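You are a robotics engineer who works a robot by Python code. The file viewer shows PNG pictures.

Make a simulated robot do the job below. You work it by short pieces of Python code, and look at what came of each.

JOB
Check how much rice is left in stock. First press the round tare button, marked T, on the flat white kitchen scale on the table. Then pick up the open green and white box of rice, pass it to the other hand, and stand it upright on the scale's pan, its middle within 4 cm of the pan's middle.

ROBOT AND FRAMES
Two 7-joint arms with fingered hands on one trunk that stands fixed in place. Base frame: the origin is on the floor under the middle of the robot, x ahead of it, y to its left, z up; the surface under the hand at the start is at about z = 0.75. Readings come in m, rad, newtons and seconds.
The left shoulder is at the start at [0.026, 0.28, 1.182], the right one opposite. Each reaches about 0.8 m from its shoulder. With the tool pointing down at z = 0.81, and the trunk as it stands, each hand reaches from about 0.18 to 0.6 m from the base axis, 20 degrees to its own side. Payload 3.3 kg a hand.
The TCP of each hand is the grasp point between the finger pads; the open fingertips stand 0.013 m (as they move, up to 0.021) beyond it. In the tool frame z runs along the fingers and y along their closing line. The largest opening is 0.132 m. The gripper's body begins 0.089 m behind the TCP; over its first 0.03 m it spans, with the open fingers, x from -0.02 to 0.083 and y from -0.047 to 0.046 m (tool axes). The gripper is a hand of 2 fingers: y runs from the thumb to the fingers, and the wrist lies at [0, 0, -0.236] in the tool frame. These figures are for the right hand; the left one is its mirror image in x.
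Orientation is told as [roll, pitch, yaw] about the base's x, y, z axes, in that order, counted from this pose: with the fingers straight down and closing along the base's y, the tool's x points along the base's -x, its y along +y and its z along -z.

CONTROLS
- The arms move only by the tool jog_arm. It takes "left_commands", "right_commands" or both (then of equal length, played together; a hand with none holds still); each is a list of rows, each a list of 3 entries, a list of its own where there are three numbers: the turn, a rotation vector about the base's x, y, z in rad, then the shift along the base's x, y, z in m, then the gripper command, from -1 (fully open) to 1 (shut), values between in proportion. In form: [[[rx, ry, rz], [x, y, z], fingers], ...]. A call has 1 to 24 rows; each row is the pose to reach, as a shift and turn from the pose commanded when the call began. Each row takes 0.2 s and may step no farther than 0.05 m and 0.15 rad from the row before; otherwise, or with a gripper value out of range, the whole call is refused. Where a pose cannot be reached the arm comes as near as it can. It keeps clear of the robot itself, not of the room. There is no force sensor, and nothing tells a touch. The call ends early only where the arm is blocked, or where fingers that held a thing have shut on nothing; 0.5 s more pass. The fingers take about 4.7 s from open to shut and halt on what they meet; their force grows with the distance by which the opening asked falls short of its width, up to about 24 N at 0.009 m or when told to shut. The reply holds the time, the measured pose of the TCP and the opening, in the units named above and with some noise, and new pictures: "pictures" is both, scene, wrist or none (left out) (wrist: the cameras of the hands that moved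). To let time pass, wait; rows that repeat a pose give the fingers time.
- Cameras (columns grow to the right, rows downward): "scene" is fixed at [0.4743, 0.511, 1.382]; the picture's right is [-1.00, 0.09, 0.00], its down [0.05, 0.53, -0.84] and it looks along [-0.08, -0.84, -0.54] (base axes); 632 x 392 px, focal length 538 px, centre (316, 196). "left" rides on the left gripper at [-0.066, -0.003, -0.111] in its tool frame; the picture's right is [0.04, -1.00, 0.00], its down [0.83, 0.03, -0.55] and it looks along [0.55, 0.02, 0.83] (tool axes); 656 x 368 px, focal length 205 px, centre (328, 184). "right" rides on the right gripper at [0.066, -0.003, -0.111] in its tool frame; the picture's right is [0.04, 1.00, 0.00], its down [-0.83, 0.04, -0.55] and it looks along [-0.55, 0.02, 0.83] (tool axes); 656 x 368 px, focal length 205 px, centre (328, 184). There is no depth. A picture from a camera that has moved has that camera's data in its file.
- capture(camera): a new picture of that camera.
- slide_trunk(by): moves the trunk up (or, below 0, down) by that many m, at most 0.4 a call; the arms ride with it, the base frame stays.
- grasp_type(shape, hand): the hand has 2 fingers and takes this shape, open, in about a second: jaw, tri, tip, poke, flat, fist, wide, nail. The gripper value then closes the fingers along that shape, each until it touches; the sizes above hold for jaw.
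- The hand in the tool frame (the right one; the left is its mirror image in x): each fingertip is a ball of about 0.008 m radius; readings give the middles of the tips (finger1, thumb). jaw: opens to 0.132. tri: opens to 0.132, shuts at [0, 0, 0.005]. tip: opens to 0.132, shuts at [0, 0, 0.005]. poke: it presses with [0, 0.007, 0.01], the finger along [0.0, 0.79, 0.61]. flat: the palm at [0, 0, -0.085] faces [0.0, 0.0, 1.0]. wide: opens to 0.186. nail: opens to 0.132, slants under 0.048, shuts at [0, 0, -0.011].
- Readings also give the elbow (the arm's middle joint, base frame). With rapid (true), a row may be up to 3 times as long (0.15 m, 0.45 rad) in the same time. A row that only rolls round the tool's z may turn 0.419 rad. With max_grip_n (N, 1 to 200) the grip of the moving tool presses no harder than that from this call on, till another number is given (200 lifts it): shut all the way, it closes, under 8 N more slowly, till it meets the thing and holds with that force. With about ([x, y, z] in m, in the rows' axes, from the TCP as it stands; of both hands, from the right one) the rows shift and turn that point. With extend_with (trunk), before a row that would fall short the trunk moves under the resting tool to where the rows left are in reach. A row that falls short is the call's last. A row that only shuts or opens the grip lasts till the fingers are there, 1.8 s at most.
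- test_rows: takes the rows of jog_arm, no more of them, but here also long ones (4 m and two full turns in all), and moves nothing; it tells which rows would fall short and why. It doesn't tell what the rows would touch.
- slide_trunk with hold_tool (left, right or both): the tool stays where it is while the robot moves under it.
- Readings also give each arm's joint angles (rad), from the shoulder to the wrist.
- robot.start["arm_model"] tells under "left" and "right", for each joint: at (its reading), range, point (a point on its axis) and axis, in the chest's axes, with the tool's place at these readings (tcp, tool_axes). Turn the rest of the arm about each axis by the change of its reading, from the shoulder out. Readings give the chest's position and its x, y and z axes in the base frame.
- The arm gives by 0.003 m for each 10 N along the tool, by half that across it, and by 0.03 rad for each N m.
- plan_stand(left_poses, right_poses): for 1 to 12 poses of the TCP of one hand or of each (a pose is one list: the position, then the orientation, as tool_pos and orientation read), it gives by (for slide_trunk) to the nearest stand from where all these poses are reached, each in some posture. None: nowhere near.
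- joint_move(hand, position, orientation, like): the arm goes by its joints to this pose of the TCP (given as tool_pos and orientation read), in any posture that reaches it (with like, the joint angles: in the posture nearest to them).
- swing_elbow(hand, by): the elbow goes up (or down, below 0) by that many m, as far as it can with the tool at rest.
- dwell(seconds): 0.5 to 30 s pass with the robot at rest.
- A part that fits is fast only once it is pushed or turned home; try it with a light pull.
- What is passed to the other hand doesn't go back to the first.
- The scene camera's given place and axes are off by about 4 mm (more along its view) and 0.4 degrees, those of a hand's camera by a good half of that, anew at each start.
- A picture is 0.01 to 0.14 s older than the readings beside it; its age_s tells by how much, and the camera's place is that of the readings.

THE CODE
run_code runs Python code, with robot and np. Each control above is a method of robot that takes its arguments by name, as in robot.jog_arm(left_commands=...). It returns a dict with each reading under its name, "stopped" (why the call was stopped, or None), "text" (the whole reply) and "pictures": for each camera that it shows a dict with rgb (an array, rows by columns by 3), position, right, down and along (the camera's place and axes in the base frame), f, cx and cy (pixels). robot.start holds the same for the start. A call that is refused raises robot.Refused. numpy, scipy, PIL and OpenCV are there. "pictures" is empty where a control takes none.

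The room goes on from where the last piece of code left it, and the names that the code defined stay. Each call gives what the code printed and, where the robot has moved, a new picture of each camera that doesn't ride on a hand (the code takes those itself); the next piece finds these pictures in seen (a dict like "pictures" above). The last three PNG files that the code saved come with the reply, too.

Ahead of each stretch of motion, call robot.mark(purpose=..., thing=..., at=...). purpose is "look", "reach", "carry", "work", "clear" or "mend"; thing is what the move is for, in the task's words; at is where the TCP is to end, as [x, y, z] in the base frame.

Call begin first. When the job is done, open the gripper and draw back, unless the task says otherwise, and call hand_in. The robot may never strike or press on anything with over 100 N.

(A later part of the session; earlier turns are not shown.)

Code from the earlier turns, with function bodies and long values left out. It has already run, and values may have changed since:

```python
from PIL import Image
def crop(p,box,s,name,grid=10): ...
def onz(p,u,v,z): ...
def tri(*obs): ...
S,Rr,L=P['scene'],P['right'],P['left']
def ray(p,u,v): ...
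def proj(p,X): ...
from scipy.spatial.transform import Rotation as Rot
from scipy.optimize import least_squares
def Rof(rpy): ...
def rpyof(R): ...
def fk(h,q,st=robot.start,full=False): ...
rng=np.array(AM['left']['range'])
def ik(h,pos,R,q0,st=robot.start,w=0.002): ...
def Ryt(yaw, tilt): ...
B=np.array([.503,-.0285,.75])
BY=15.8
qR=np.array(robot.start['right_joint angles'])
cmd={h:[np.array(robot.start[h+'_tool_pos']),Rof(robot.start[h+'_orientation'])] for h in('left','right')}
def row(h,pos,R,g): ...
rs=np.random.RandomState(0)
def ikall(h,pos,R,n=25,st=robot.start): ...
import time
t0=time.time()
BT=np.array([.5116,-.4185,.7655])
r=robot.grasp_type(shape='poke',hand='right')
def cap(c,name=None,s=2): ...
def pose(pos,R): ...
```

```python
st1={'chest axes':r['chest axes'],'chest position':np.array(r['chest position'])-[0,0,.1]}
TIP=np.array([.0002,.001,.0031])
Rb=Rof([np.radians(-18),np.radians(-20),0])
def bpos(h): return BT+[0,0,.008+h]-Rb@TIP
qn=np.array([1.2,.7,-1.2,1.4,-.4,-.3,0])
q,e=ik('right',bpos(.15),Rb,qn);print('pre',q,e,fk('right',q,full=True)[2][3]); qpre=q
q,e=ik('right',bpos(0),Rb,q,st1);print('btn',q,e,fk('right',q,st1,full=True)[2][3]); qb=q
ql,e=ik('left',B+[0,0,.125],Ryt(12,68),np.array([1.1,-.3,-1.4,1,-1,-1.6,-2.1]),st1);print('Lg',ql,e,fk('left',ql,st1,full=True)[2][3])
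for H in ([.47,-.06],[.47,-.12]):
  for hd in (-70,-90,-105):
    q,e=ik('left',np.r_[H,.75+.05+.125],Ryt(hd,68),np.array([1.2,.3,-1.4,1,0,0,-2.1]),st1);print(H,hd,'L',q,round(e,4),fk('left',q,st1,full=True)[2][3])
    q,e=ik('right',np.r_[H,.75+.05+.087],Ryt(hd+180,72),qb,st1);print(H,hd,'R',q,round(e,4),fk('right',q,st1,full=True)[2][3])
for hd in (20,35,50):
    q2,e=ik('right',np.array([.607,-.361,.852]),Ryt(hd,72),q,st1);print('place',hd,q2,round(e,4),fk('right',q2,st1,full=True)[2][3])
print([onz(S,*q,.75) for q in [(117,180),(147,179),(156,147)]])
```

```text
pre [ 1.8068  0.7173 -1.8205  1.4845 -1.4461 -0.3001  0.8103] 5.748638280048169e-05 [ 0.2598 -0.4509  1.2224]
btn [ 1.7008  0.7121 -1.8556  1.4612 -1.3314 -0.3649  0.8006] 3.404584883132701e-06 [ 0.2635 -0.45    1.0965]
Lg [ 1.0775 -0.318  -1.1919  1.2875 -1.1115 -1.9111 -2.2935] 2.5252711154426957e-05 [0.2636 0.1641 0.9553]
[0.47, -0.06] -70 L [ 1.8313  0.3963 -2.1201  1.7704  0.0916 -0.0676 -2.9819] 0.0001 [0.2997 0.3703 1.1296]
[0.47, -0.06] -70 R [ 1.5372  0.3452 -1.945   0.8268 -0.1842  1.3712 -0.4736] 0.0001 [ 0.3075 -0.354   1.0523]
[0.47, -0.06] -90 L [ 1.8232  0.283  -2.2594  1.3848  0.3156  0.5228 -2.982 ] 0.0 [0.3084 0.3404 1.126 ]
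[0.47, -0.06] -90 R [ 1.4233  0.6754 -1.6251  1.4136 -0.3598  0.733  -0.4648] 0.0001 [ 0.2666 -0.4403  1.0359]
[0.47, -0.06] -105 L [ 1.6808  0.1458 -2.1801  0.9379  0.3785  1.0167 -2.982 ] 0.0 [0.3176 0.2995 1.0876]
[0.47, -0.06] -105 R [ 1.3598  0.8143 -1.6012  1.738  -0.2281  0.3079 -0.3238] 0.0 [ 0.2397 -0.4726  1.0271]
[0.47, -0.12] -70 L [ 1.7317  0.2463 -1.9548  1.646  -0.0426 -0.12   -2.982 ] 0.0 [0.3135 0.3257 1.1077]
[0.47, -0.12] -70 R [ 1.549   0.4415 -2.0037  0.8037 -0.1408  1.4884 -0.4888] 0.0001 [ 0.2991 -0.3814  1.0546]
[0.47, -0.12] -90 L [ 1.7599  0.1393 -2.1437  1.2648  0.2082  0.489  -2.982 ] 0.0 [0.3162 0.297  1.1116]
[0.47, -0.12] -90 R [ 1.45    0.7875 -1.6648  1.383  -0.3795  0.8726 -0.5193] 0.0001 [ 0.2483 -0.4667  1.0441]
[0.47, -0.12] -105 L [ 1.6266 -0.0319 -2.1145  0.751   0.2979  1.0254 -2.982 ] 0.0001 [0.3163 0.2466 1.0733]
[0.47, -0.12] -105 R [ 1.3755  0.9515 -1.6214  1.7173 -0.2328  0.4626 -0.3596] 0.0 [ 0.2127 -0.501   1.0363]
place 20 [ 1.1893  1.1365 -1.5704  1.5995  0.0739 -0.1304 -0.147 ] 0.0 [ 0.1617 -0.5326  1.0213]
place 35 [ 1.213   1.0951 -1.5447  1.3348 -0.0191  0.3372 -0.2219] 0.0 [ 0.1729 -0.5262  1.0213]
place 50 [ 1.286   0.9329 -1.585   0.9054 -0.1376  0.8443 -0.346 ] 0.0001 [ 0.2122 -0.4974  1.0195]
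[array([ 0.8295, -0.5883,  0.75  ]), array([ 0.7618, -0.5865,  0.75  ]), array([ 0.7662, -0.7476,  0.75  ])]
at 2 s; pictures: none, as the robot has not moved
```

```python
FL=np.diag([-1.,-1,1])
for hd in (15.8,12,9):
  for tilt in (60,68,75):
    R=Ryt(hd,tilt)@FL; g=B+[0,0,.125]-.011*R[:,2]
    print(hd,tilt,robot.plan_stand(left_poses=[pose(g,R),pose(g+[0,0,.04],R),pose(g+[0,0,.09],R)])['text'])
for rpy in [(-10,-25,0),(-10,-25,20),(-10,-25,-20),(0,-25,0),(0,-25,20),(-10,-30,10)]:
    Rb=Rof(np.radians(rpy))
    q,e=ik('right',bpos(.16),Rb,qn);q2,e2=ik('right',bpos(0),Rb,q,st1);print(rpy,q,round(e,4),q2,round(e2,4))
Rb=Rof(np.radians((-5,-25,10)));qpre,e=ik('right',bpos(.16),Rb,qn);print(qpre)
for s in np.linspace(0,1,11):
    p,Rt,pts=fk('right',qR+(qpre-qR)*s,full=True);print(round(s,1),p,pts[3])
```

```text
15.8 60 by: None
15.8 68 by: None
15.8 75 by: None
12 60 by: 0.0
12 68 by: 0.0
12 75 by: None
9 60 by: -0.1
9 68 by: -0.1
9 75 by: -0.1
(-10, -25, 0) [ 1.665   0.8991 -1.5189  1.5925 -1.446  -0.3694  0.6936] 0.0001 [ 1.5331  0.9035 -1.5671  1.5731 -1.2768 -0.4456  0.6467] 0.0
(-10, -25, 20) [ 1.5341  1.0117 -1.3219  1.5913 -1.372  -0.2957  0.2032] 0.0 [ 1.3946  1.0181 -1.3695  1.5751 -1.1872 -0.3538  0.1418] 0.0
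(-10, -25, -20) [ 1.8443  0.7218 -1.8427  1.5027 -1.4461 -0.2774  1.1519] 0.0001 [ 1.7164  0.7168 -1.8845  1.4783 -1.3107 -0.3579  1.144 ] 0.0
(0, -25, 0) [ 1.5278  0.9932 -1.2924  1.533  -1.4021 -0.2631  0.4793] 0.0 [ 1.3881  1.0009 -1.3359  1.5219 -1.2225 -0.3156  0.4237] 0.0
(0, -25, 20) [ 1.5314  1.0271 -1.2984  1.4187 -1.3393 -0.08    0.0124] 0.0 [ 1.3881  1.0313 -1.3342  1.4104 -1.1676 -0.1129 -0.0315] 0.0
(-10, -30, 10) [ 1.4924  1.0342 -1.3066  1.7141 -1.3555 -0.4272  0.4561] 0.0 [ 1.3518  1.0398 -1.3624  1.6866 -1.1511 -0.4976  0.3716] 0.0
[ 1.5368  0.995  -1.3113  1.5517 -1.395  -0.2758  0.3406]
0.0 [ 0.398  -0.4151  1.0114] [ 0.1869 -0.4513  1.3547]
0.1 [ 0.3884 -0.499   1.0371] [ 0.135  -0.4873  1.3558]
0.2 [ 0.3641 -0.5632  1.0398] [ 0.0886 -0.518   1.3389]
0.3 [ 0.3398 -0.6029  1.0197] [ 0.0537 -0.5424  1.3073]
0.4 [ 0.3269 -0.6165  0.9838] [ 0.0351 -0.5597  1.2666]
0.5 [ 0.3312 -0.6062  0.9431] [ 0.0347 -0.5695  1.2235]
0.6 [ 0.3524 -0.5773  0.9086] [ 0.0519 -0.5717  1.1852]
0.7 [ 0.3861 -0.5368  0.8881] [ 0.0836 -0.5662  1.1579]
0.8 [ 0.4266 -0.4926  0.8854] [ 0.1245 -0.5536  1.1462]
0.9 [ 0.4691 -0.4518  0.9015] [ 0.168  -0.5345  1.1524]
1.0 [ 0.5106 -0.4194  0.9364] [ 0.2075 -0.5096  1.1762]
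at 2 s; pictures: scene
```

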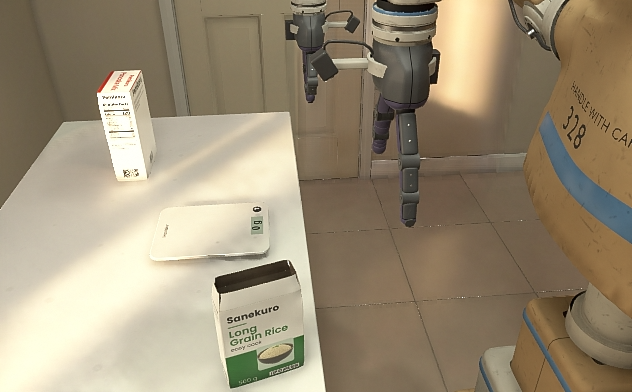

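```python
qpre,e=ik('right',bpos(.13),Rb,qn)
robot.mark(purpose='reach',thing='tare button',at=bpos(.02).tolist())
try:
    r=robot.joint_move(hand='right',position=bpos(.13).tolist(),orientation=rpyof(Rb).tolist(),like=qpre.tolist()); print(r['text'])
    cmd['right']=[bpos(.13),Rb]
    R1=cap('right','a.png'); print(proj(R1,BT))
except robot.Refused as ex: print('refused',ex)
```

```text
time: 5.8
left_tool_pos: [0.3464, 0.0091, 1.0852]
left_orientation: [0.0, 0.002, -0.001]
left_gripper_width: 0.1322
left_shape: jaw
left_fingertips: [[-0.0001, 0.0741, 0.0048], [0.0001, -0.0741, 0.0049]]
left_joint angles: [2.349, -0.188, -1.756, 1.3, -1.466, 0.792, -1.681]
left_elbow: [0.2337, 0.1986, 1.3656]
right_tool_pos: [0.5113, -0.4188, 0.9053]
right_orientation: [-0.085, -0.435, 0.172]
right_gripper_width: 0.0
right_shape: poke
right_fingertips: [[0.0003, 0.0108, -0.0332], [-0.0005, 0.0003, 0.0043]]
right_joint angles: [1.447, 1.007, -1.29, 1.578, -1.337, -0.319, 0.333]
right_elbow: [0.2035, -0.5113, 1.1629]
trunk travel left (down, up): [-0.463, 0.298]
chest position: [0.0092, -0.0027, 1.1807]
chest axes: [[0.9994, 0.0001, -0.0333], [0.0, 1.0, 0.0022], [0.0333, -0.0022, 0.9994]]
[341.3024  56.9318]
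at 6 s; pictures: scene, a.png
```

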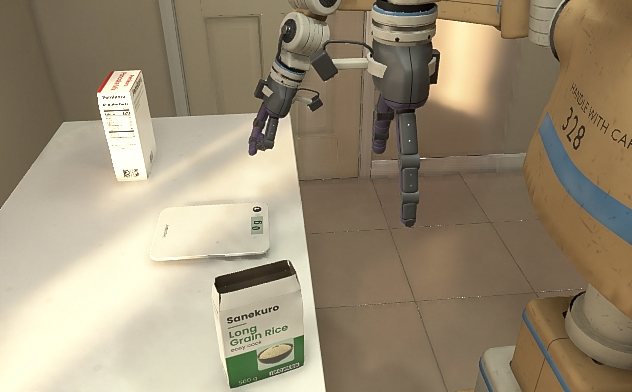

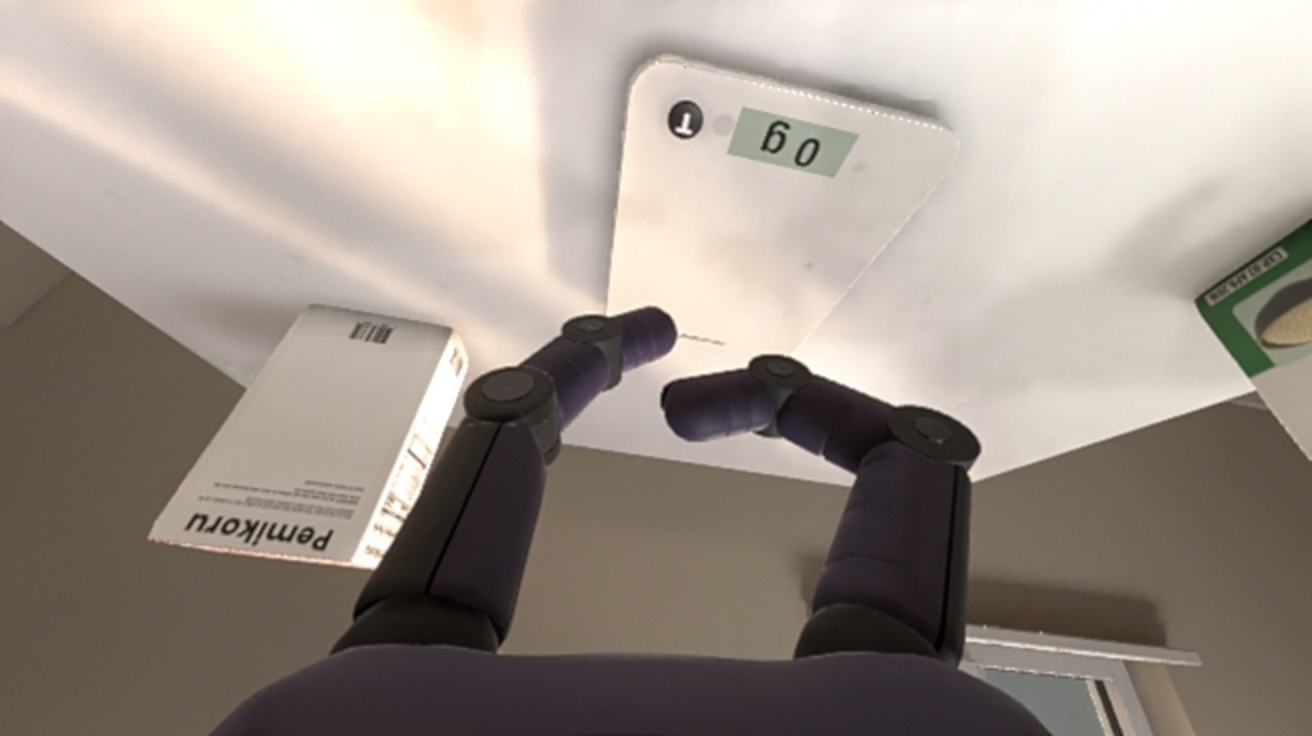

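```python
from scipy.spatial.transform import Slerp
def path(h,wps,step=.03,rstep=.11):
    # wps: list of (pos,R,g); returns absolute poses
    p0,Rp=cmd[h][0],cmd[h][1];g0=grip[h];out=[]
    for p,R,g in wps:
        p=np.array(p,float);rv=Rot.from_matrix(R@Rp.T).as_rotvec()
        n=max(1,int(np.ceil(max(np.linalg.norm(p-p0)/step,np.linalg.norm(rv)/rstep)-1e-6)))
        for i in range(1,n+1):
            s=i/n;out.append((p0+(p-p0)*s,Rot.from_rotvec(rv*s).as_matrix()@Rp,g0+(g-g0)*s))
        p0,Rp,g0=p,R,g
    return out
grip={'left':-1,'right':-1}
def go(left=None,right=None,test=False,show=True,**kw):
    a={}
    for h,P_ in(('left',left),('right',right)):
        if P_: a[h+'_commands']=[row(h,*x) for x in P_]
    if test:
        t=robot.test_rows(**a)['text'];print(t);return t
    r=robot.jog_arm(**a,**kw)
    for h,P_ in(('left',left),('right',right)):
        if P_:
            if r['stopped'] is None: cmd[h]=[np.array(P_[-1][0]),P_[-1][1]]
            else: cmd[h]=[np.array(r[h+'_tool_pos']),Rof(r[h+'_orientation'])]
            grip[h]=P_[-1][2]
    if show: print(r['text'],'\nstopped',r['stopped'])
    return r
def tips(r,h): return np.array(r[h+'_tool_pos'])+np.array(r[h+'_fingertips'])@Rof(r[h+'_orientation']).T
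print(tri((R1,342.3,59.6),(Rr,325,158.2)),tri((R1,342.3,59.6),(S,256.5,208.7)))
pp=[(bpos(h),Rb,-1) for h in (.115,.085,.055,.032,.02)]
t=go(right=pp,test=True)
if 'every row is in reach' in t:
    r=go(right=pp);print(tips(r,'right'))
    R2=cap('right','a.png');print(proj(R2,BT),proj(R2,tips(r,'right')))
    crop(R2,(280,100,400,200),8,'b.png');crop(R1,(320,35,440,100),8,'c.png')
```

```text
(array([ 0.4977, -0.419 ,  0.7969]), [5.7472493988011915e-05, 5.7472493987948035e-05]) (array([ 0.5115, -0.4166,  0.7665]), [0.0016708478429691058, 0.001670847842969119])
every row is in reach
right fingertips at the last pose, as now bent (base frame): [[0.495, -0.408, 0.825], [0.513, -0.42, 0.792]]
time: 7.2
left_tool_pos: [0.3465, 0.0091, 1.0852]
left_orientation: [-0.002, 0.002, -0.001]
left_gripper_width: 0.1322
left_shape: jaw
left_fingertips: [[-0.0001, 0.0741, 0.0048], [0.0001, -0.0741, 0.0049]]
left_joint angles: [2.349, -0.187, -1.756, 1.3, -1.466, 0.792, -1.681]
left_elbow: [0.2337, 0.1986, 1.3656]
right_tool_pos: [0.5123, -0.4184, 0.7957]
right_orientation: [-0.085, -0.434, 0.171]
right_gripper_width: 0.0
right_shape: poke
right_fingertips: [[0.0003, 0.0108, -0.0332], [-0.0005, 0.0003, 0.0043]]
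right_joint angles: [1.19, 0.97, -1.354, 1.461, -0.991, -0.394, 0.168]
right_elbow: [0.1997, -0.505, 1.111]
right joints allow a turn about the tool's z of: [6.283, -3.491]
trunk travel left (down, up): [-0.463, 0.298]
chest position: [0.0092, -0.0027, 1.1807]
chest axes: [[0.9994, 0.0001, -0.0333], [0.0, 1.0, 0.0022], [0.0333, -0.0022, 0.9994]] 
stopped None
[[ 0.4964 -0.4074  0.8248]
 [ 0.5145 -0.4181  0.792 ]]
[334.6891 137.1612] [[353.7212 206.7068]
 [331.4108 170.0229]]
at 7 s; pictures: scene, a.png, b.png, c.png
```

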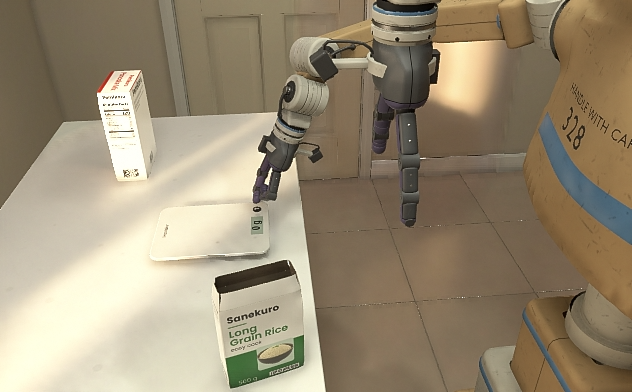

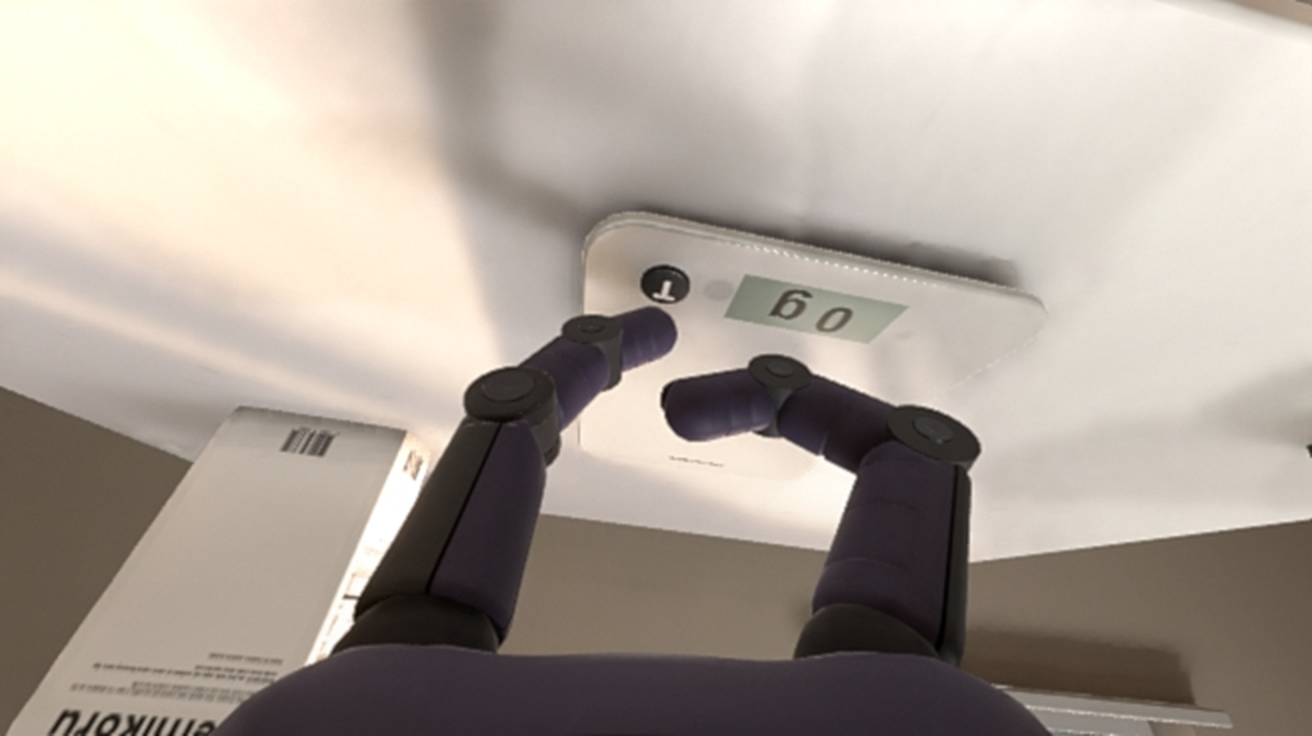

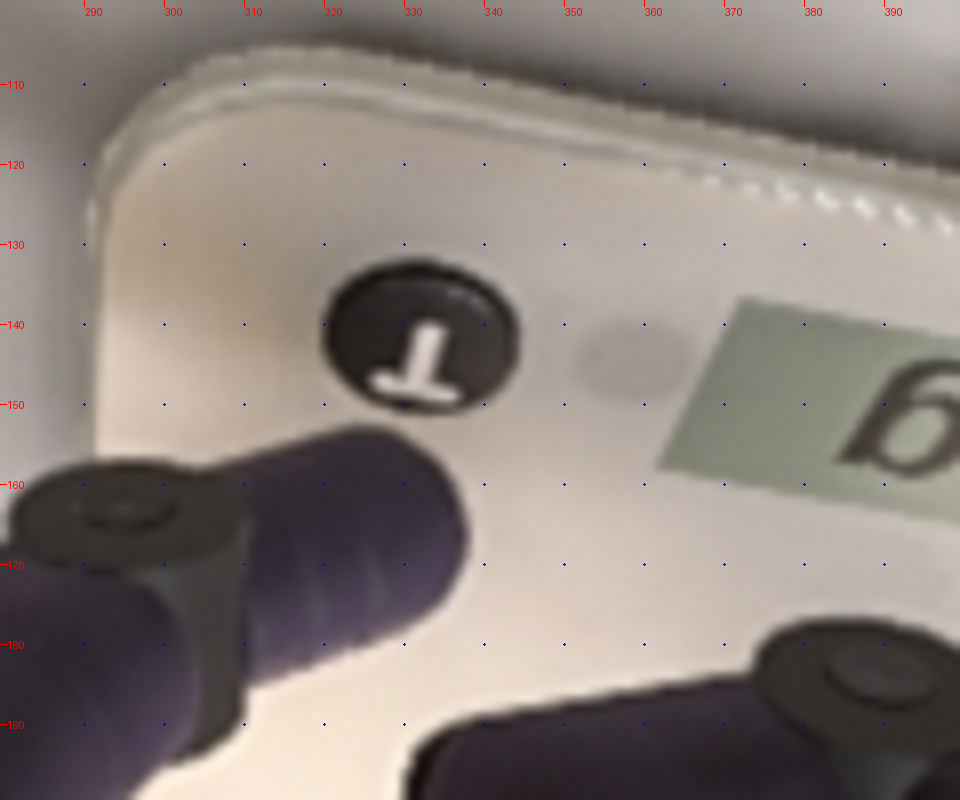

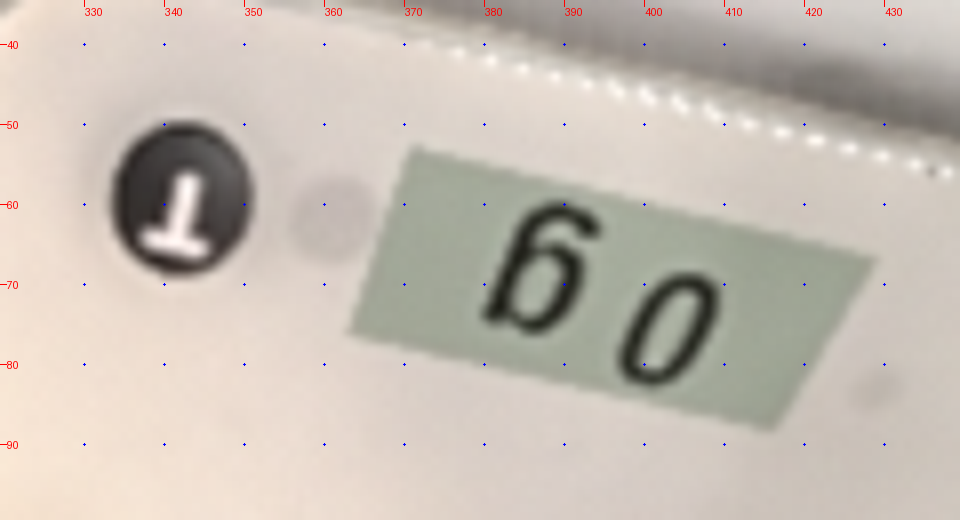

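```python
for a,b in [((343,56.3),(333.7,139.7)),((341.2,64.8),(331.3,148.2)),((342.1,60.3),(332.4,143.2)),((371,52.6),(372,136.5)),((362.7,76),(361.4,158))]:
    print(tri((R1,*a),(R2,*b)))
o,d=ray(R2,324,166.5);tp=tips(r,'right')[1];print(o+d*np.linalg.norm(tp-o),tp)
S2=seen['scene'];print(proj(S2,tp));crop(S2,(230,170,290,240),12,'a.png')
```

```text
(array([ 0.5076, -0.4184,  0.7718]), [0.0010605621441268647, 0.0010605621441268722])
(array([ 0.5152, -0.4185,  0.7729]), [0.0011546734215508708, 0.0011546734215506958])
(array([ 0.5116, -0.4185,  0.7714]), [0.0011559057155431103, 0.0011559057155430643])
(array([ 0.5005, -0.3935,  0.7689]), [0.001525406662887792, 0.0015254066628877902])
(array([ 0.5236, -0.3938,  0.7693]), [0.0012028290372199182, 0.001202829037219979])
[ 0.5141 -0.4232  0.7906] [ 0.5145 -0.4181  0.792 ]
[253.5241 197.5773]
at 7 s; pictures: a.png
```

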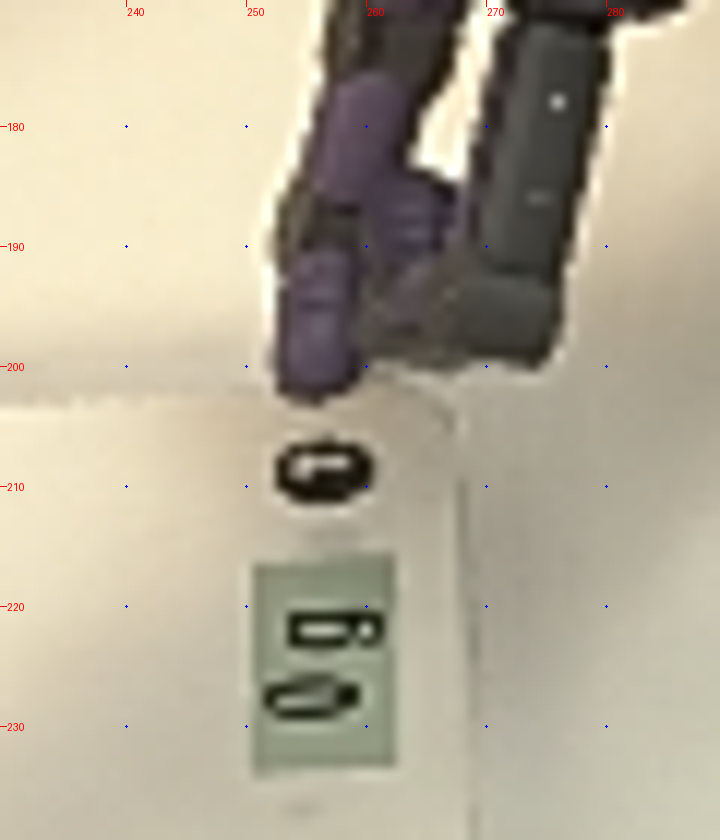

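```python
crop(R2,(350,120,470,190),8,'a.png')
obs={'btn':[('S',S,256.5,208.2),('R',Rr,325,158.4),('R',R1,342.1,60.3),('R',R2,332.4,143.2)],
'spot':[('S',S,217,241.7),('R',Rr,372.2,191.2),('R',R1,404,132.3)],
'd1':[('S',S,262.4,215.7),('R',Rr,338.8,153),('R',R1,371,52.6),('R',R2,372,136.5)],
'd2':[('S',S,262.5,233.2),('R',Rr,370.2,154.3),('R',R1,429.3,66.7),('R',R2,454,152.7)],
'd3':[('S',S,250.4,234),('R',Rr,368.2,165.3),('R',R1,416.3,88.3),('R',R2,434,171.3)],
'd4':[('S',S,250.6,216.5),('R',Rr,337.5,164.2),('R',R1,362.7,76),('R',R2,361.4,158)],
'logo':[('S',S,165,230.3),('R',Rr,346.2,225.4),('R',R2,347.7,230.3)],
'f1':[('S',S,287,259.5),('R',Rr,626,188.5)],'f2':[('S',S,214.5,277.5),('R',Rr,589,243)],'f3':[('S',S,219,293.5),('R',Rr,614,240)],
'bb':[('R',Rr,501,182),('R',R1,596.5,150.5)]}
def corr(p,x):
    A=np.array([p['right'],p['down'],p['along']]).T
    A2=A@Rot.from_rotvec(x[3:6]).as_matrix()
    q=dict(p);q['position']=p['position']+A@x[:3];q['right'],q['down'],q['along']=A2.T;return q
names=list(obs);X0=np.array([tri(*[o[1:] for o in obs[n]])[0] for n in names])
def res(x):
    c={'S':x[:6],'R':x[6:12]};X=x[12:].reshape(-1,3);e=[]
    for n,Xi in zip(names,X):
        for k,p,u,v in obs[n]: e+=list((proj(corr(p,c[k]),Xi)-[u,v])/(1.2 if n[0]=='f' else .5))
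    e+=list((proj(corr(S,c['S']),tp+[0,-.002,0])-[255.3,198.6])/.8)
    e+=list(x[:6]/[.004,.004,.006,.007,.007,.007])+list(x[6:12]/[.0025,.0025,.0035,.004,.004,.004])
    return np.array(e)
s=least_squares(res,np.r_[np.zeros(12),X0.ravel()],x_scale=.003);print(s.cost,s.x[:6],s.x[6:12])
sd=np.sqrt(np.diag(np.linalg.inv(s.jac.T@s.jac)))
for n,Xi,e in zip(names,s.x[12:].reshape(-1,3),sd[12:].reshape(-1,3)): print(n,Xi,e)
cS,cR=s.x[:6],s.x[6:12]
print(proj(corr(Rr,cR),tips(robot.start,'right')),proj(corr(R2,cR),tips(r,'right')))
crop(Rr,(180,140,480,200),4,'b.png')
```

```text
24.27238390379732 [ 0.0058  0.0018 -0.0005  0.0054 -0.0081 -0.0001] [ 0.0012 -0.0006 -0.0003 -0.006  -0.0035 -0.013 ]
btn [ 0.5131 -0.4189  0.7703] [0.0015 0.0019 0.0016]
spot [ 0.5867 -0.3153  0.7672] [0.0014 0.0019 0.0016]
d1 [ 0.5013 -0.3939  0.7681] [0.0014 0.0019 0.0016]
d2 [ 0.5012 -0.3342  0.7673] [0.0013 0.0018 0.0015]
d3 [ 0.5247 -0.334   0.7675] [0.0014 0.0018 0.0014]
d4 [ 0.5251 -0.3939  0.7681] [0.0014 0.0019 0.0015]
logo [ 0.6903 -0.361   0.7683] [0.0017 0.002  0.0014]
f1 [ 0.4587 -0.0607  0.9189] [0.0017 0.0024 0.0016]
f2 [ 0.5543 -0.0317  0.9191] [0.0018 0.0024 0.0017]
f3 [ 0.5465 -0.0009  0.9189] [0.0018 0.0025 0.0016]
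bb [ 0.561  -0.0387  0.7494] [0.0016 0.004  0.0032]
[[440.5644 175.6226]
 [214.9128 164.3603]] [[351.6061 206.9633]
 [330.4217 169.7962]]
at 7 s; pictures: a.png, b.png
```

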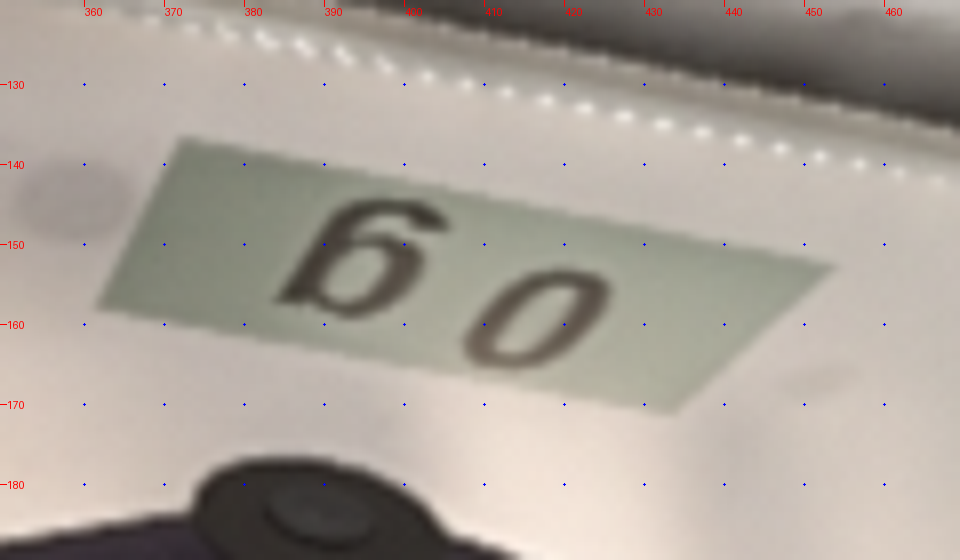

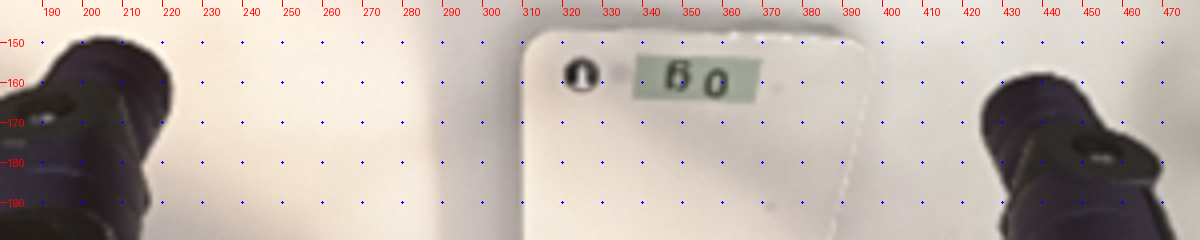

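```python
p0=cmd['right'][0].copy();pe=p0+[-.002,.0035,-.017]
robot.mark(purpose='work',thing='tare button',at=pe.tolist())
r=go(right=[(p0+[-.002,.0035,-d],Rb,-1) for d in (.005,.010,.013,.0155,.017)]);print(pe,tips(r,'right'))
R3=cap('right','a.png');crop(R3,(270,120,470,220),6,'b.png');crop(cap('scene'),(230,170,290,240),12,'c.png')
```

```text
time: 8.6
left_tool_pos: [0.3465, 0.0098, 1.0857]
left_orientation: [-0.002, 0.002, -0.001]
left_gripper_width: 0.1322
left_shape: jaw
left_fingertips: [[-0.0001, 0.0741, 0.0048], [0.0001, -0.0741, 0.0049]]
left_joint angles: [2.347, -0.19, -1.759, 1.297, -1.466, 0.794, -1.682]
left_elbow: [0.2356, 0.1967, 1.3677]
right_tool_pos: [0.5094, -0.4178, 0.7828]
right_orientation: [-0.086, -0.441, 0.169]
right_gripper_width: 0.0
right_shape: poke
right_fingertips: [[0.0003, 0.0108, -0.0332], [0.0004, 0.0009, 0.0047]]
right_joint angles: [1.155, 0.963, -1.363, 1.45, -0.942, -0.405, 0.15]
right_elbow: [0.1973, -0.5056, 1.1046]
right joints allow a turn about the tool's z of: [6.283, -3.491]
trunk travel left (down, up): [-0.463, 0.298]
chest position: [0.0106, -0.0015, 1.1794]
chest axes: [[0.9995, 0.0, -0.0325], [0.0, 1.0, 0.0017], [0.0325, -0.0017, 0.9995]] 
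stopped None
[ 0.5086 -0.4159  0.7795] [[ 0.4933 -0.4067  0.8117]
 [ 0.511  -0.417   0.7783]]
at 9 s; pictures: scene, a.png, b.png, c.png
```

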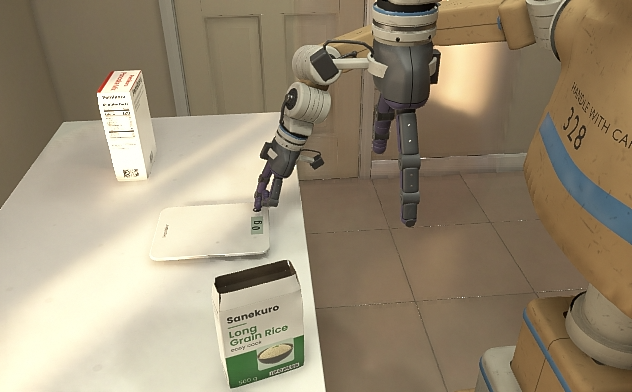

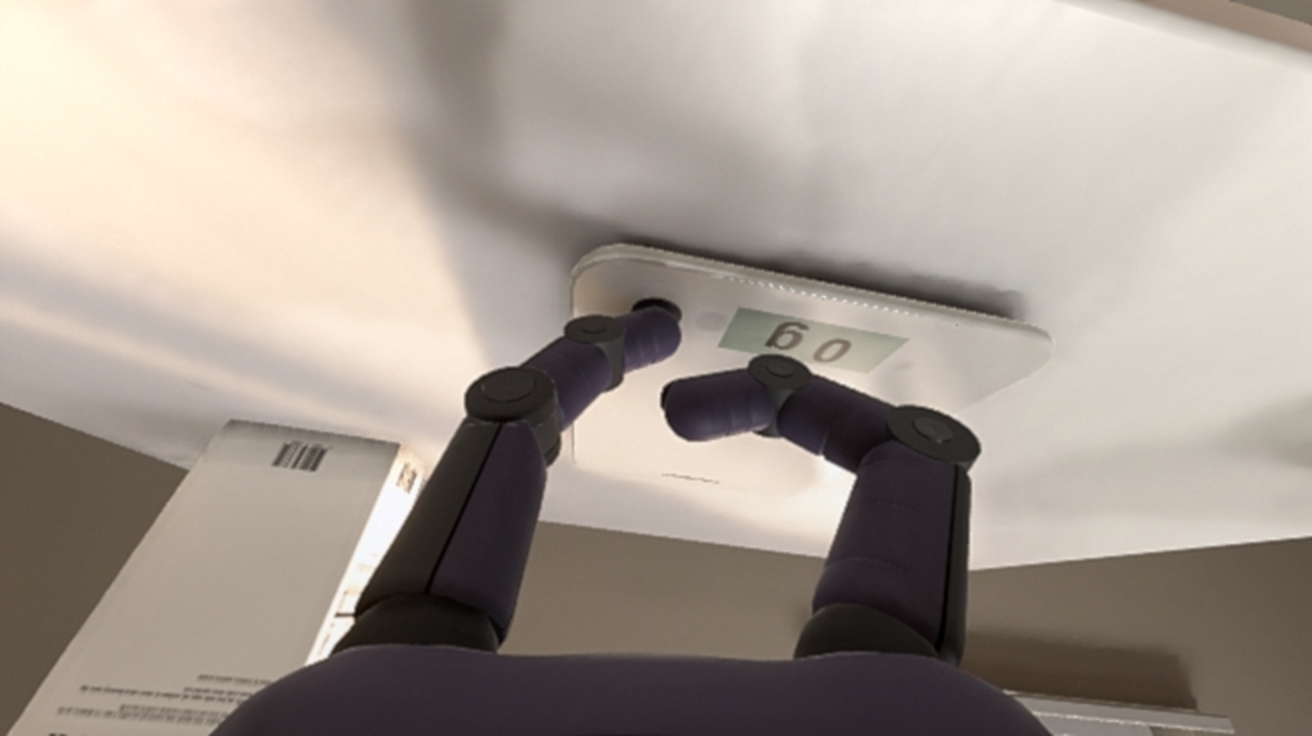

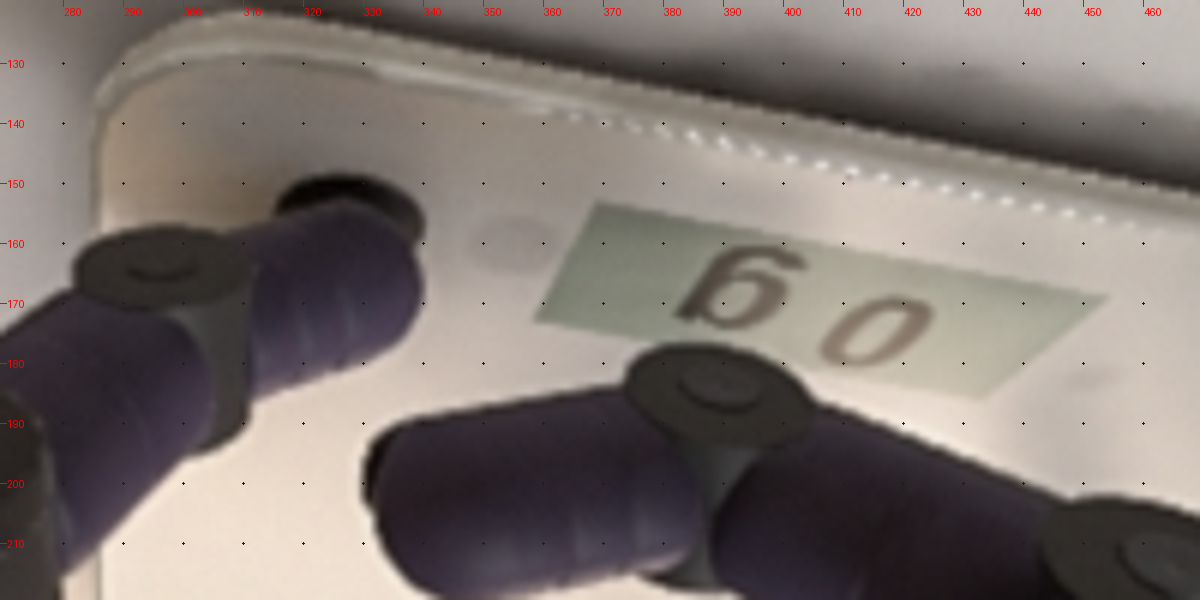

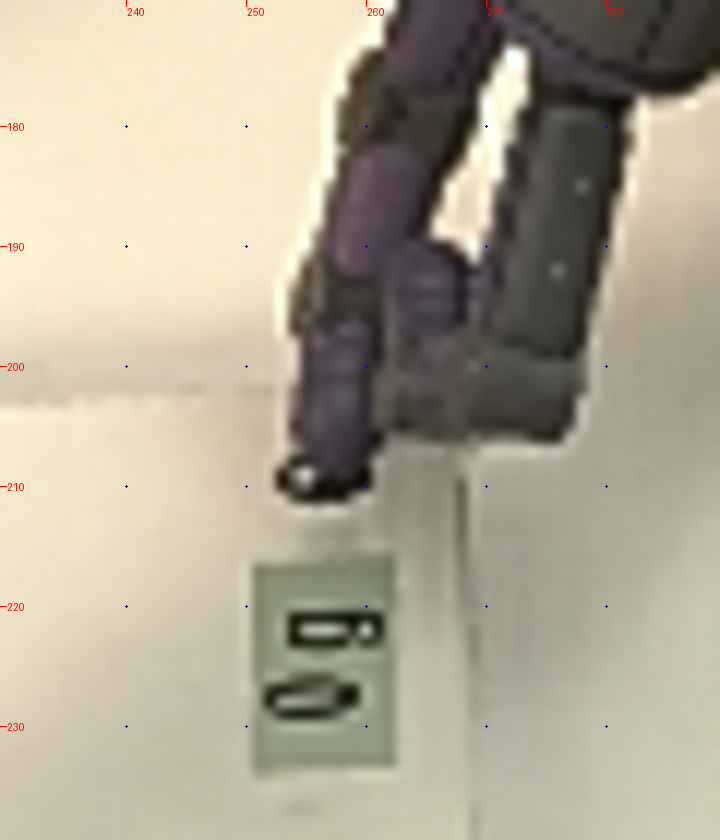

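```python
def gam(a,g=.5): return (255*(np.asarray(a)/255.)**g).astype(np.uint8)
rr=robot.capture(camera='right');R3=rr['pictures']['right'];print(rr['text'])
crop(gam(R3['rgb']),(305,138,375,178),16,'a.png',5);crop(gam(R2['rgb']),(309,122,379,162),16,'b.png',5)
for p,a,b in((R2,(331.5,131.7),(372,136.5)),(R3,(326.7,148.3),(369,153))):
    c=corr(p,cR);print(onz(c,*a,.768),onz(c,*b,.768))
```

```text
taken
[ 0.5048 -0.4216  0.768 ] [ 0.5015 -0.3944  0.768 ]
[ 0.5032 -0.4195  0.768 ] [ 0.4996 -0.3923  0.768 ]
at 9 s; pictures: a.png, b.png
```

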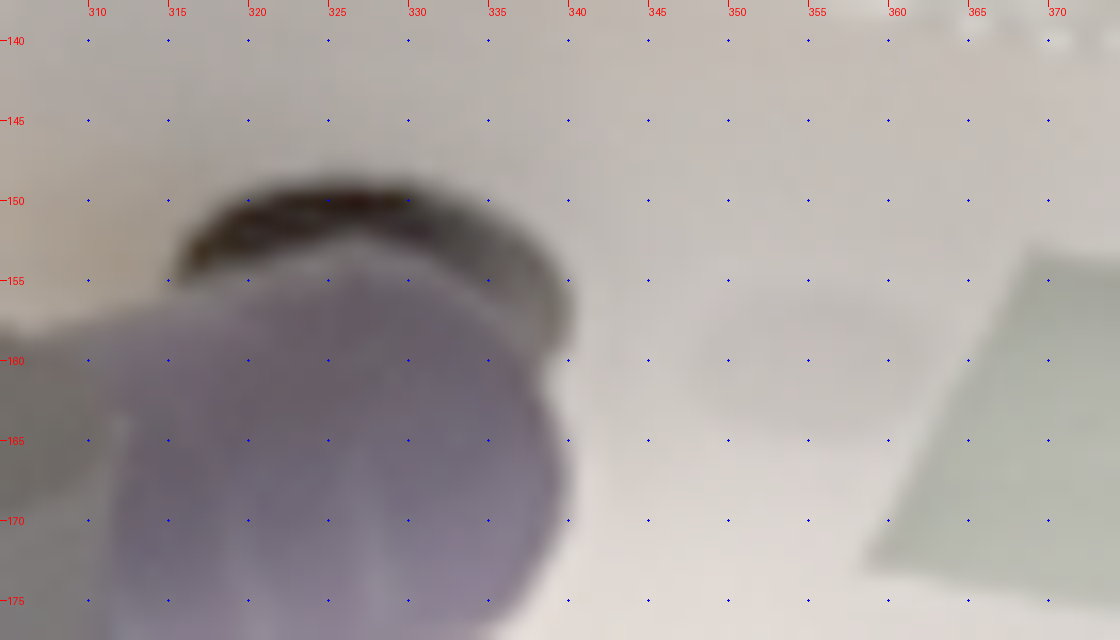

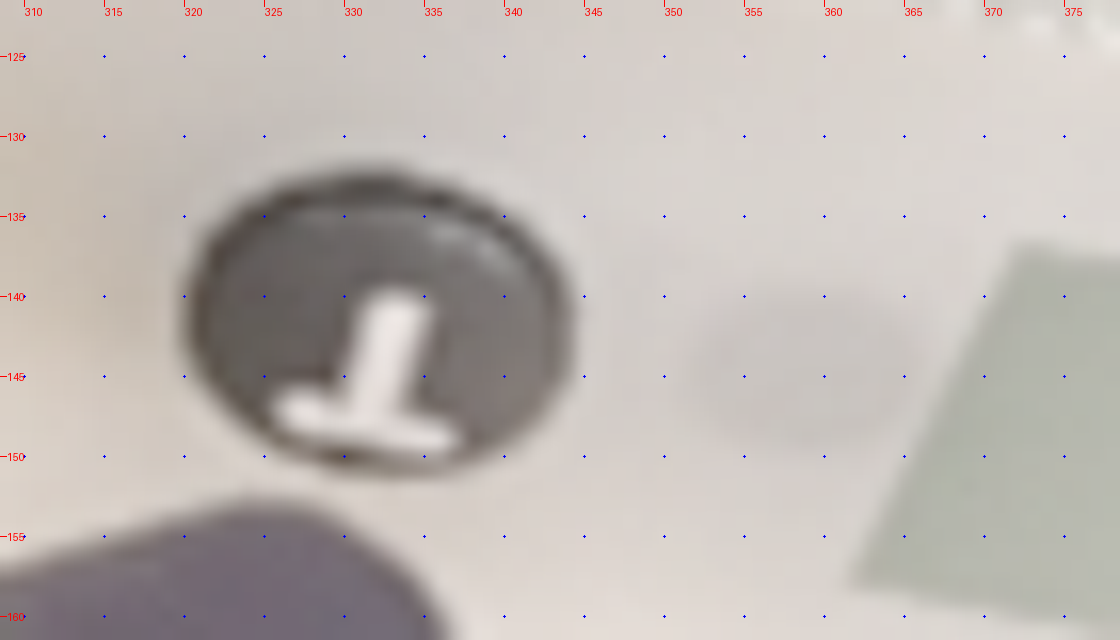

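```python
S3=cap('scene')
r=go(right=[(pe+[0,0,-.001],Rb,-1),(pe+[0,0,-.0022],Rb,-1)]);print(cmd['right'][0],tips(r,'right'))
R4=cap('right');S4=cap('scene')
crop(gam(R4['rgb']),(305,138,375,178),16,'a.png',5);crop(R4,(270,120,470,220),6,'b.png')
im=np.hstack([p['rgb'][198:238,246:270] for p in (S2,S3,S4)]);Image.fromarray(im).resize((72*16,40*16),Image.BICUBIC).save('c.png')
```

```text
time: 9.5
left_tool_pos: [0.3461, 0.0099, 1.0857]
left_orientation: [0.0, 0.0, -0.001]
left_gripper_width: 0.1322
left_shape: jaw
left_fingertips: [[-0.0001, 0.0741, 0.0048], [0.0001, -0.0741, 0.0049]]
left_joint angles: [2.347, -0.192, -1.763, 1.292, -1.464, 0.796, -1.686]
left_elbow: [0.2354, 0.1957, 1.3693]
right_tool_pos: [0.5095, -0.4177, 0.7827]
right_orientation: [-0.086, -0.439, 0.169]
right_gripper_width: 0.0
right_shape: poke
right_fingertips: [[0.0003, 0.0108, -0.0332], [0.0004, 0.0009, 0.0047]]
right_joint angles: [1.155, 0.96, -1.361, 1.443, -0.942, -0.403, 0.147]
right_elbow: [0.1999, -0.5031, 1.1037]
right joints allow a turn about the tool's z of: [6.283, -3.491]
trunk travel left (down, up): [-0.463, 0.298]
chest position: [0.0092, -0.0021, 1.1801]
chest axes: [[0.9995, -0.0001, -0.0316], [0.0001, 1.0, 0.0015], [0.0316, -0.0015, 0.9995]] 
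stopped None
[ 0.5086 -0.4159  0.7773] [[ 0.4935 -0.4066  0.8117]
 [ 0.5111 -0.4169  0.7782]]
at 9 s; pictures: scene, a.png, b.png, c.png
```

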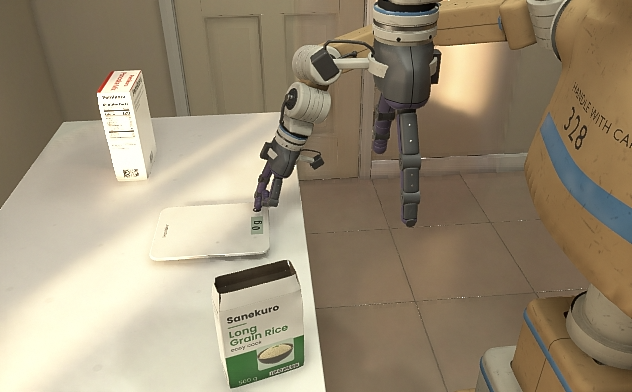

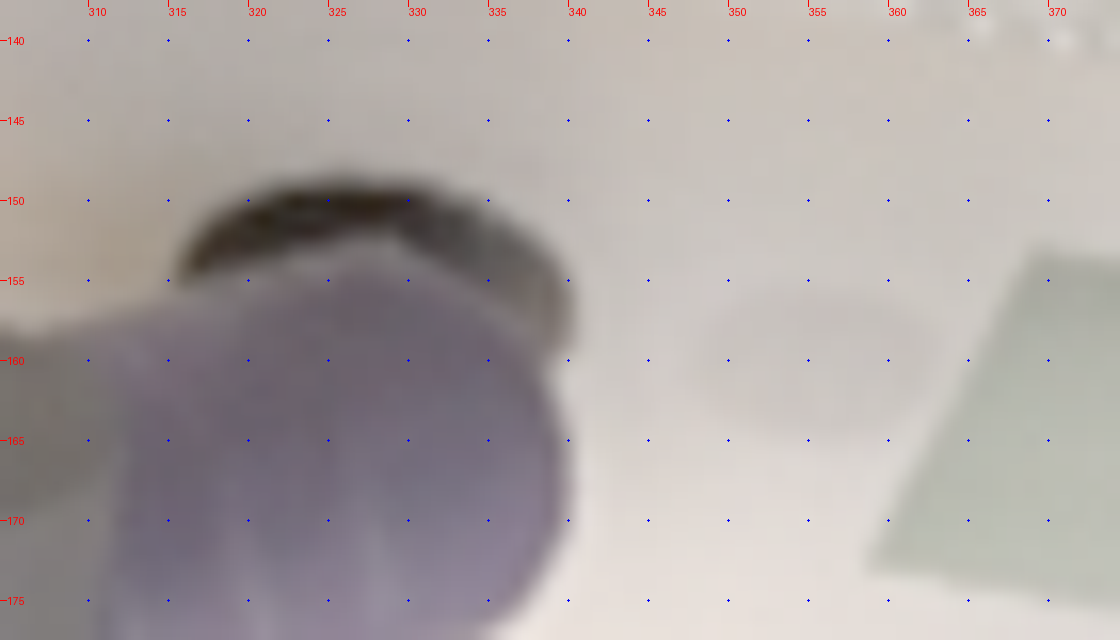

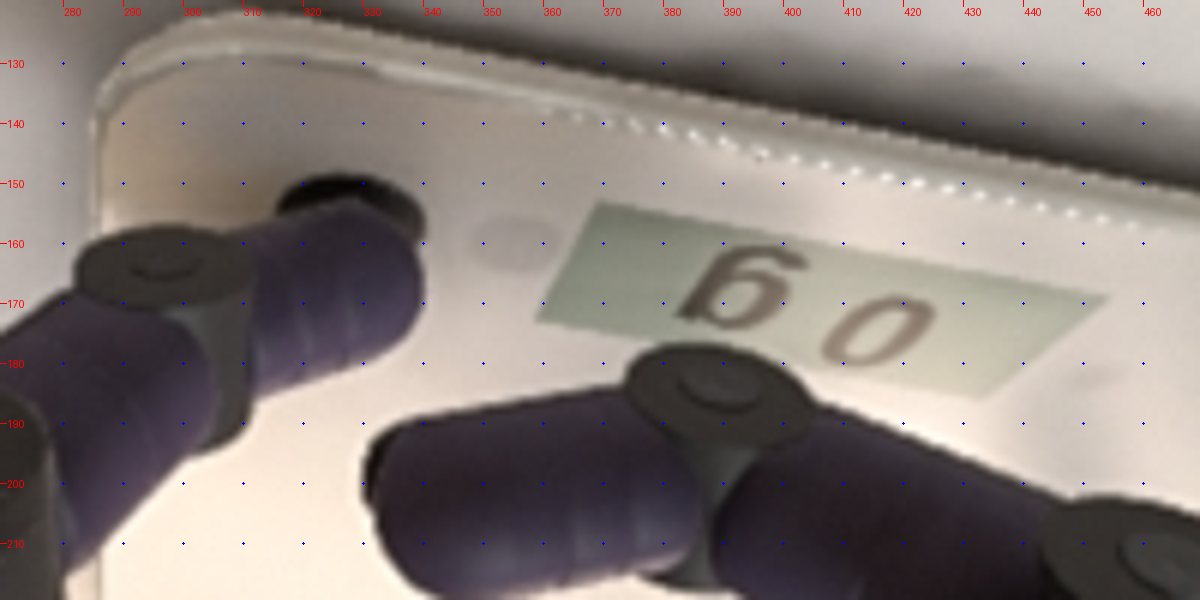

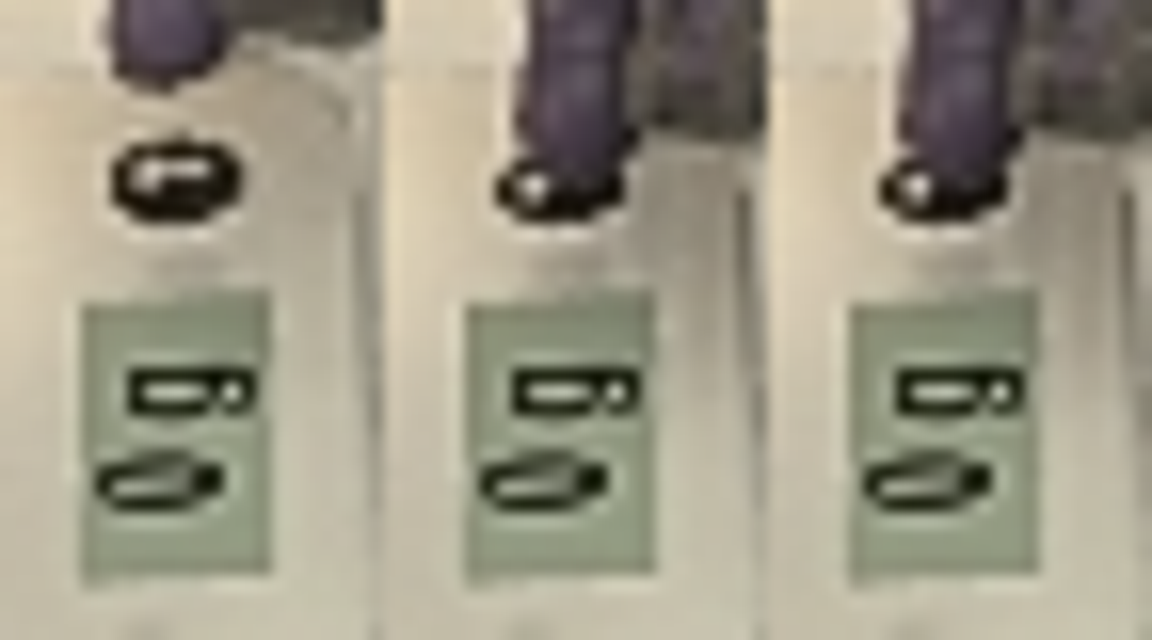

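```python
for hd in (15,12,9,6):
  for tilt in (55,62,70):
    R=Ryt(hd,tilt)@FL; g=B+[0,0,.125]-.011*R[:,2]
    sols=ikall('left',g,R,8)
    t=robot.test_rows(left_commands=[row('left',[.40,.05,1.05],Ryt(90,0),-1),row('left',[.46,.06,1.02],Ryt(-20,35)@FL,-1),row('left',g+[0,0,.09],R,-1),row('left',g,R,-1)])['text'].split('\n')[0]
    print(hd,tilt,robot.plan_stand(left_poses=[pose(g,R),pose(g+[0,0,.04],R),pose(g+[0,0,.09],R)])['text'],sols[0] if sols else None,'\n   ',t[:420])
```

```text
15 55 by: 0.0 (np.float64(0.12503065522910262), array([ 1.0136, -0.2764, -1.6501,  1.1969,  0.6059, -1.7067, -0.3879])) 
    left hand would fall short: row 3, 4 (row 3: the arm would meet the robot's body; short by 0.072 m and 3.77 rad; another posture of the arm reaches the last pose; with extend_with the robot looks for a place from which the rows are in reach)
15 62 by: None (np.float64(0.11021049526118548), array([ 1.0537, -0.2912, -1.8118,  1.1731,  0.5796, -1.7142, -0.2311])) 
    left hand would fall short: row 3, 4 (row 3: the arm would meet the robot's body; short by 0.074 m and 3.857 rad; the last pose is in reach with the trunk moved by -0.05 m; with extend_with the robot looks for a place from which the rows are in reach)
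15 70 by: None (np.float64(0.09510989483933052), array([ 1.0892, -0.3063, -1.7755,  1.1578, -0.2282, -1.7323,  0.5272])) 
    left hand would fall short: row 3, 4 (row 3: the arm would meet the robot's body; short by 0.077 m and 3.962 rad; the last pose is in reach with the trunk moved by -0.05 m; with extend_with the robot looks for a place from which the rows are in reach)
12 55 by: 0.0 (np.float64(0.19985269705561348), array([ 1.0102, -0.2016, -1.5558,  1.3138,  0.2189, -1.6896, -0.1157])) 
    left hand would fall short: row 3, 4 (row 3: the arm would meet the robot's body; short by 0.072 m and 3.822 rad; another posture of the arm reaches the last pose; with extend_with the robot looks for a place from which the rows are in reach)
12 62 by: 0.0 (np.float64(0.18558882307532232), array([ 1.0588, -0.2158, -1.6122,  1.2931, -0.2093, -1.6975,  0.353 ])) 
    left hand would fall short: row 3, 4 (row 3: the arm would meet the robot's body; short by 0.074 m and 3.91 rad; another posture of the arm reaches the last pose; with extend_with the robot looks for a place from which the rows are in reach)
12 70 by: None (np.float64(0.14018475479032927), array([ 1.1133, -0.2612, -1.8986,  1.239 ,  0.1453, -1.7156,  0.247 ])) 
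    left hand would fall short: row 3, 4 (row 3: the arm would meet the robot's body; short by 0.077 m and 3.997 rad; another posture of the arm reaches the last pose; with extend_with the robot looks for a place from which the rows are in reach)
9 55 by: 0.0 (np.float64(0.22495626563038815), array([ 0.9997, -0.1765, -1.3856,  1.3521, -0.4362, -1.6635,  0.3461])) 
    left hand would fall short: row 3, 4 (row 3: the arm would meet the robot's body; short by 0.072 m and 3.84 rad; another posture of the arm reaches the last pose; with extend_with the robot looks for a place from which the rows are in reach)
9 62 by: -0.1 (np.float64(0.21424341374836756), array([ 1.0644, -0.1872, -1.5708,  1.3368, -0.4235, -1.6713,  0.5013])) 
    left hand would fall short: row 3, 4 (row 3: the arm would meet the robot's body; short by 0.074 m and 3.944 rad; another posture of the arm reaches the last pose; with extend_with the robot looks for a place from which the rows are in reach)
9 70 by: -0.1 (np.float64(0.18211468821561447), array([ 1.1334, -0.2193, -1.9016,  1.3098,  0.0829, -1.6937,  0.2963])) 
    left hand would fall short: row 3, 4 (row 3: the arm would meet the robot's body; short by 0.077 m and 4.032 rad; another posture of the arm reaches the last pose; with extend_with the robot looks for a place from which the rows are in reach)
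6 55 by: -0.1 (np.float64(0.12309003182804229), array([ 0.9416, -0.2783, -1.6928,  1.204 ,  1.2583, -1.5697, -1.0805])) 
    left hand would fall short: row 3, 4 (row 3: the arm would meet the robot's body; short by 0.072 m and 3.91 rad; another posture of the arm reaches the last pose; with extend_with the robot looks for a place from which the rows are in reach)
6 62 by: -0.1 (np.float64(0.2607221407288128), array([ 1.0766, -0.1407, -1.6045,  1.4038, -0.3487, -1.642 ,  0.4327])) 
    left hand would fall short: row 3, 4 (row 3: the arm would meet the robot's body; short by 0.074 m and 3.997 rad; another posture of the arm reaches the last pose; with extend_with the robot looks for a place from which the rows are in reach)
6 70 by: -0.1 (np.float64(0.21521151696842308), array([ 1.1563, -0.1862, -1.961 ,  1.3663,  0.2233, -1.6669,  0.1964])) 
    left hand would fall short: row 3, 4 (row 3: the arm would meet the robot's body; short by 0.077 m and 4.102 rad; another posture of the arm reaches the last pose; with extend_with the robot looks for a place from which the rows are in reach)
at 9 s; pictures: scene
```

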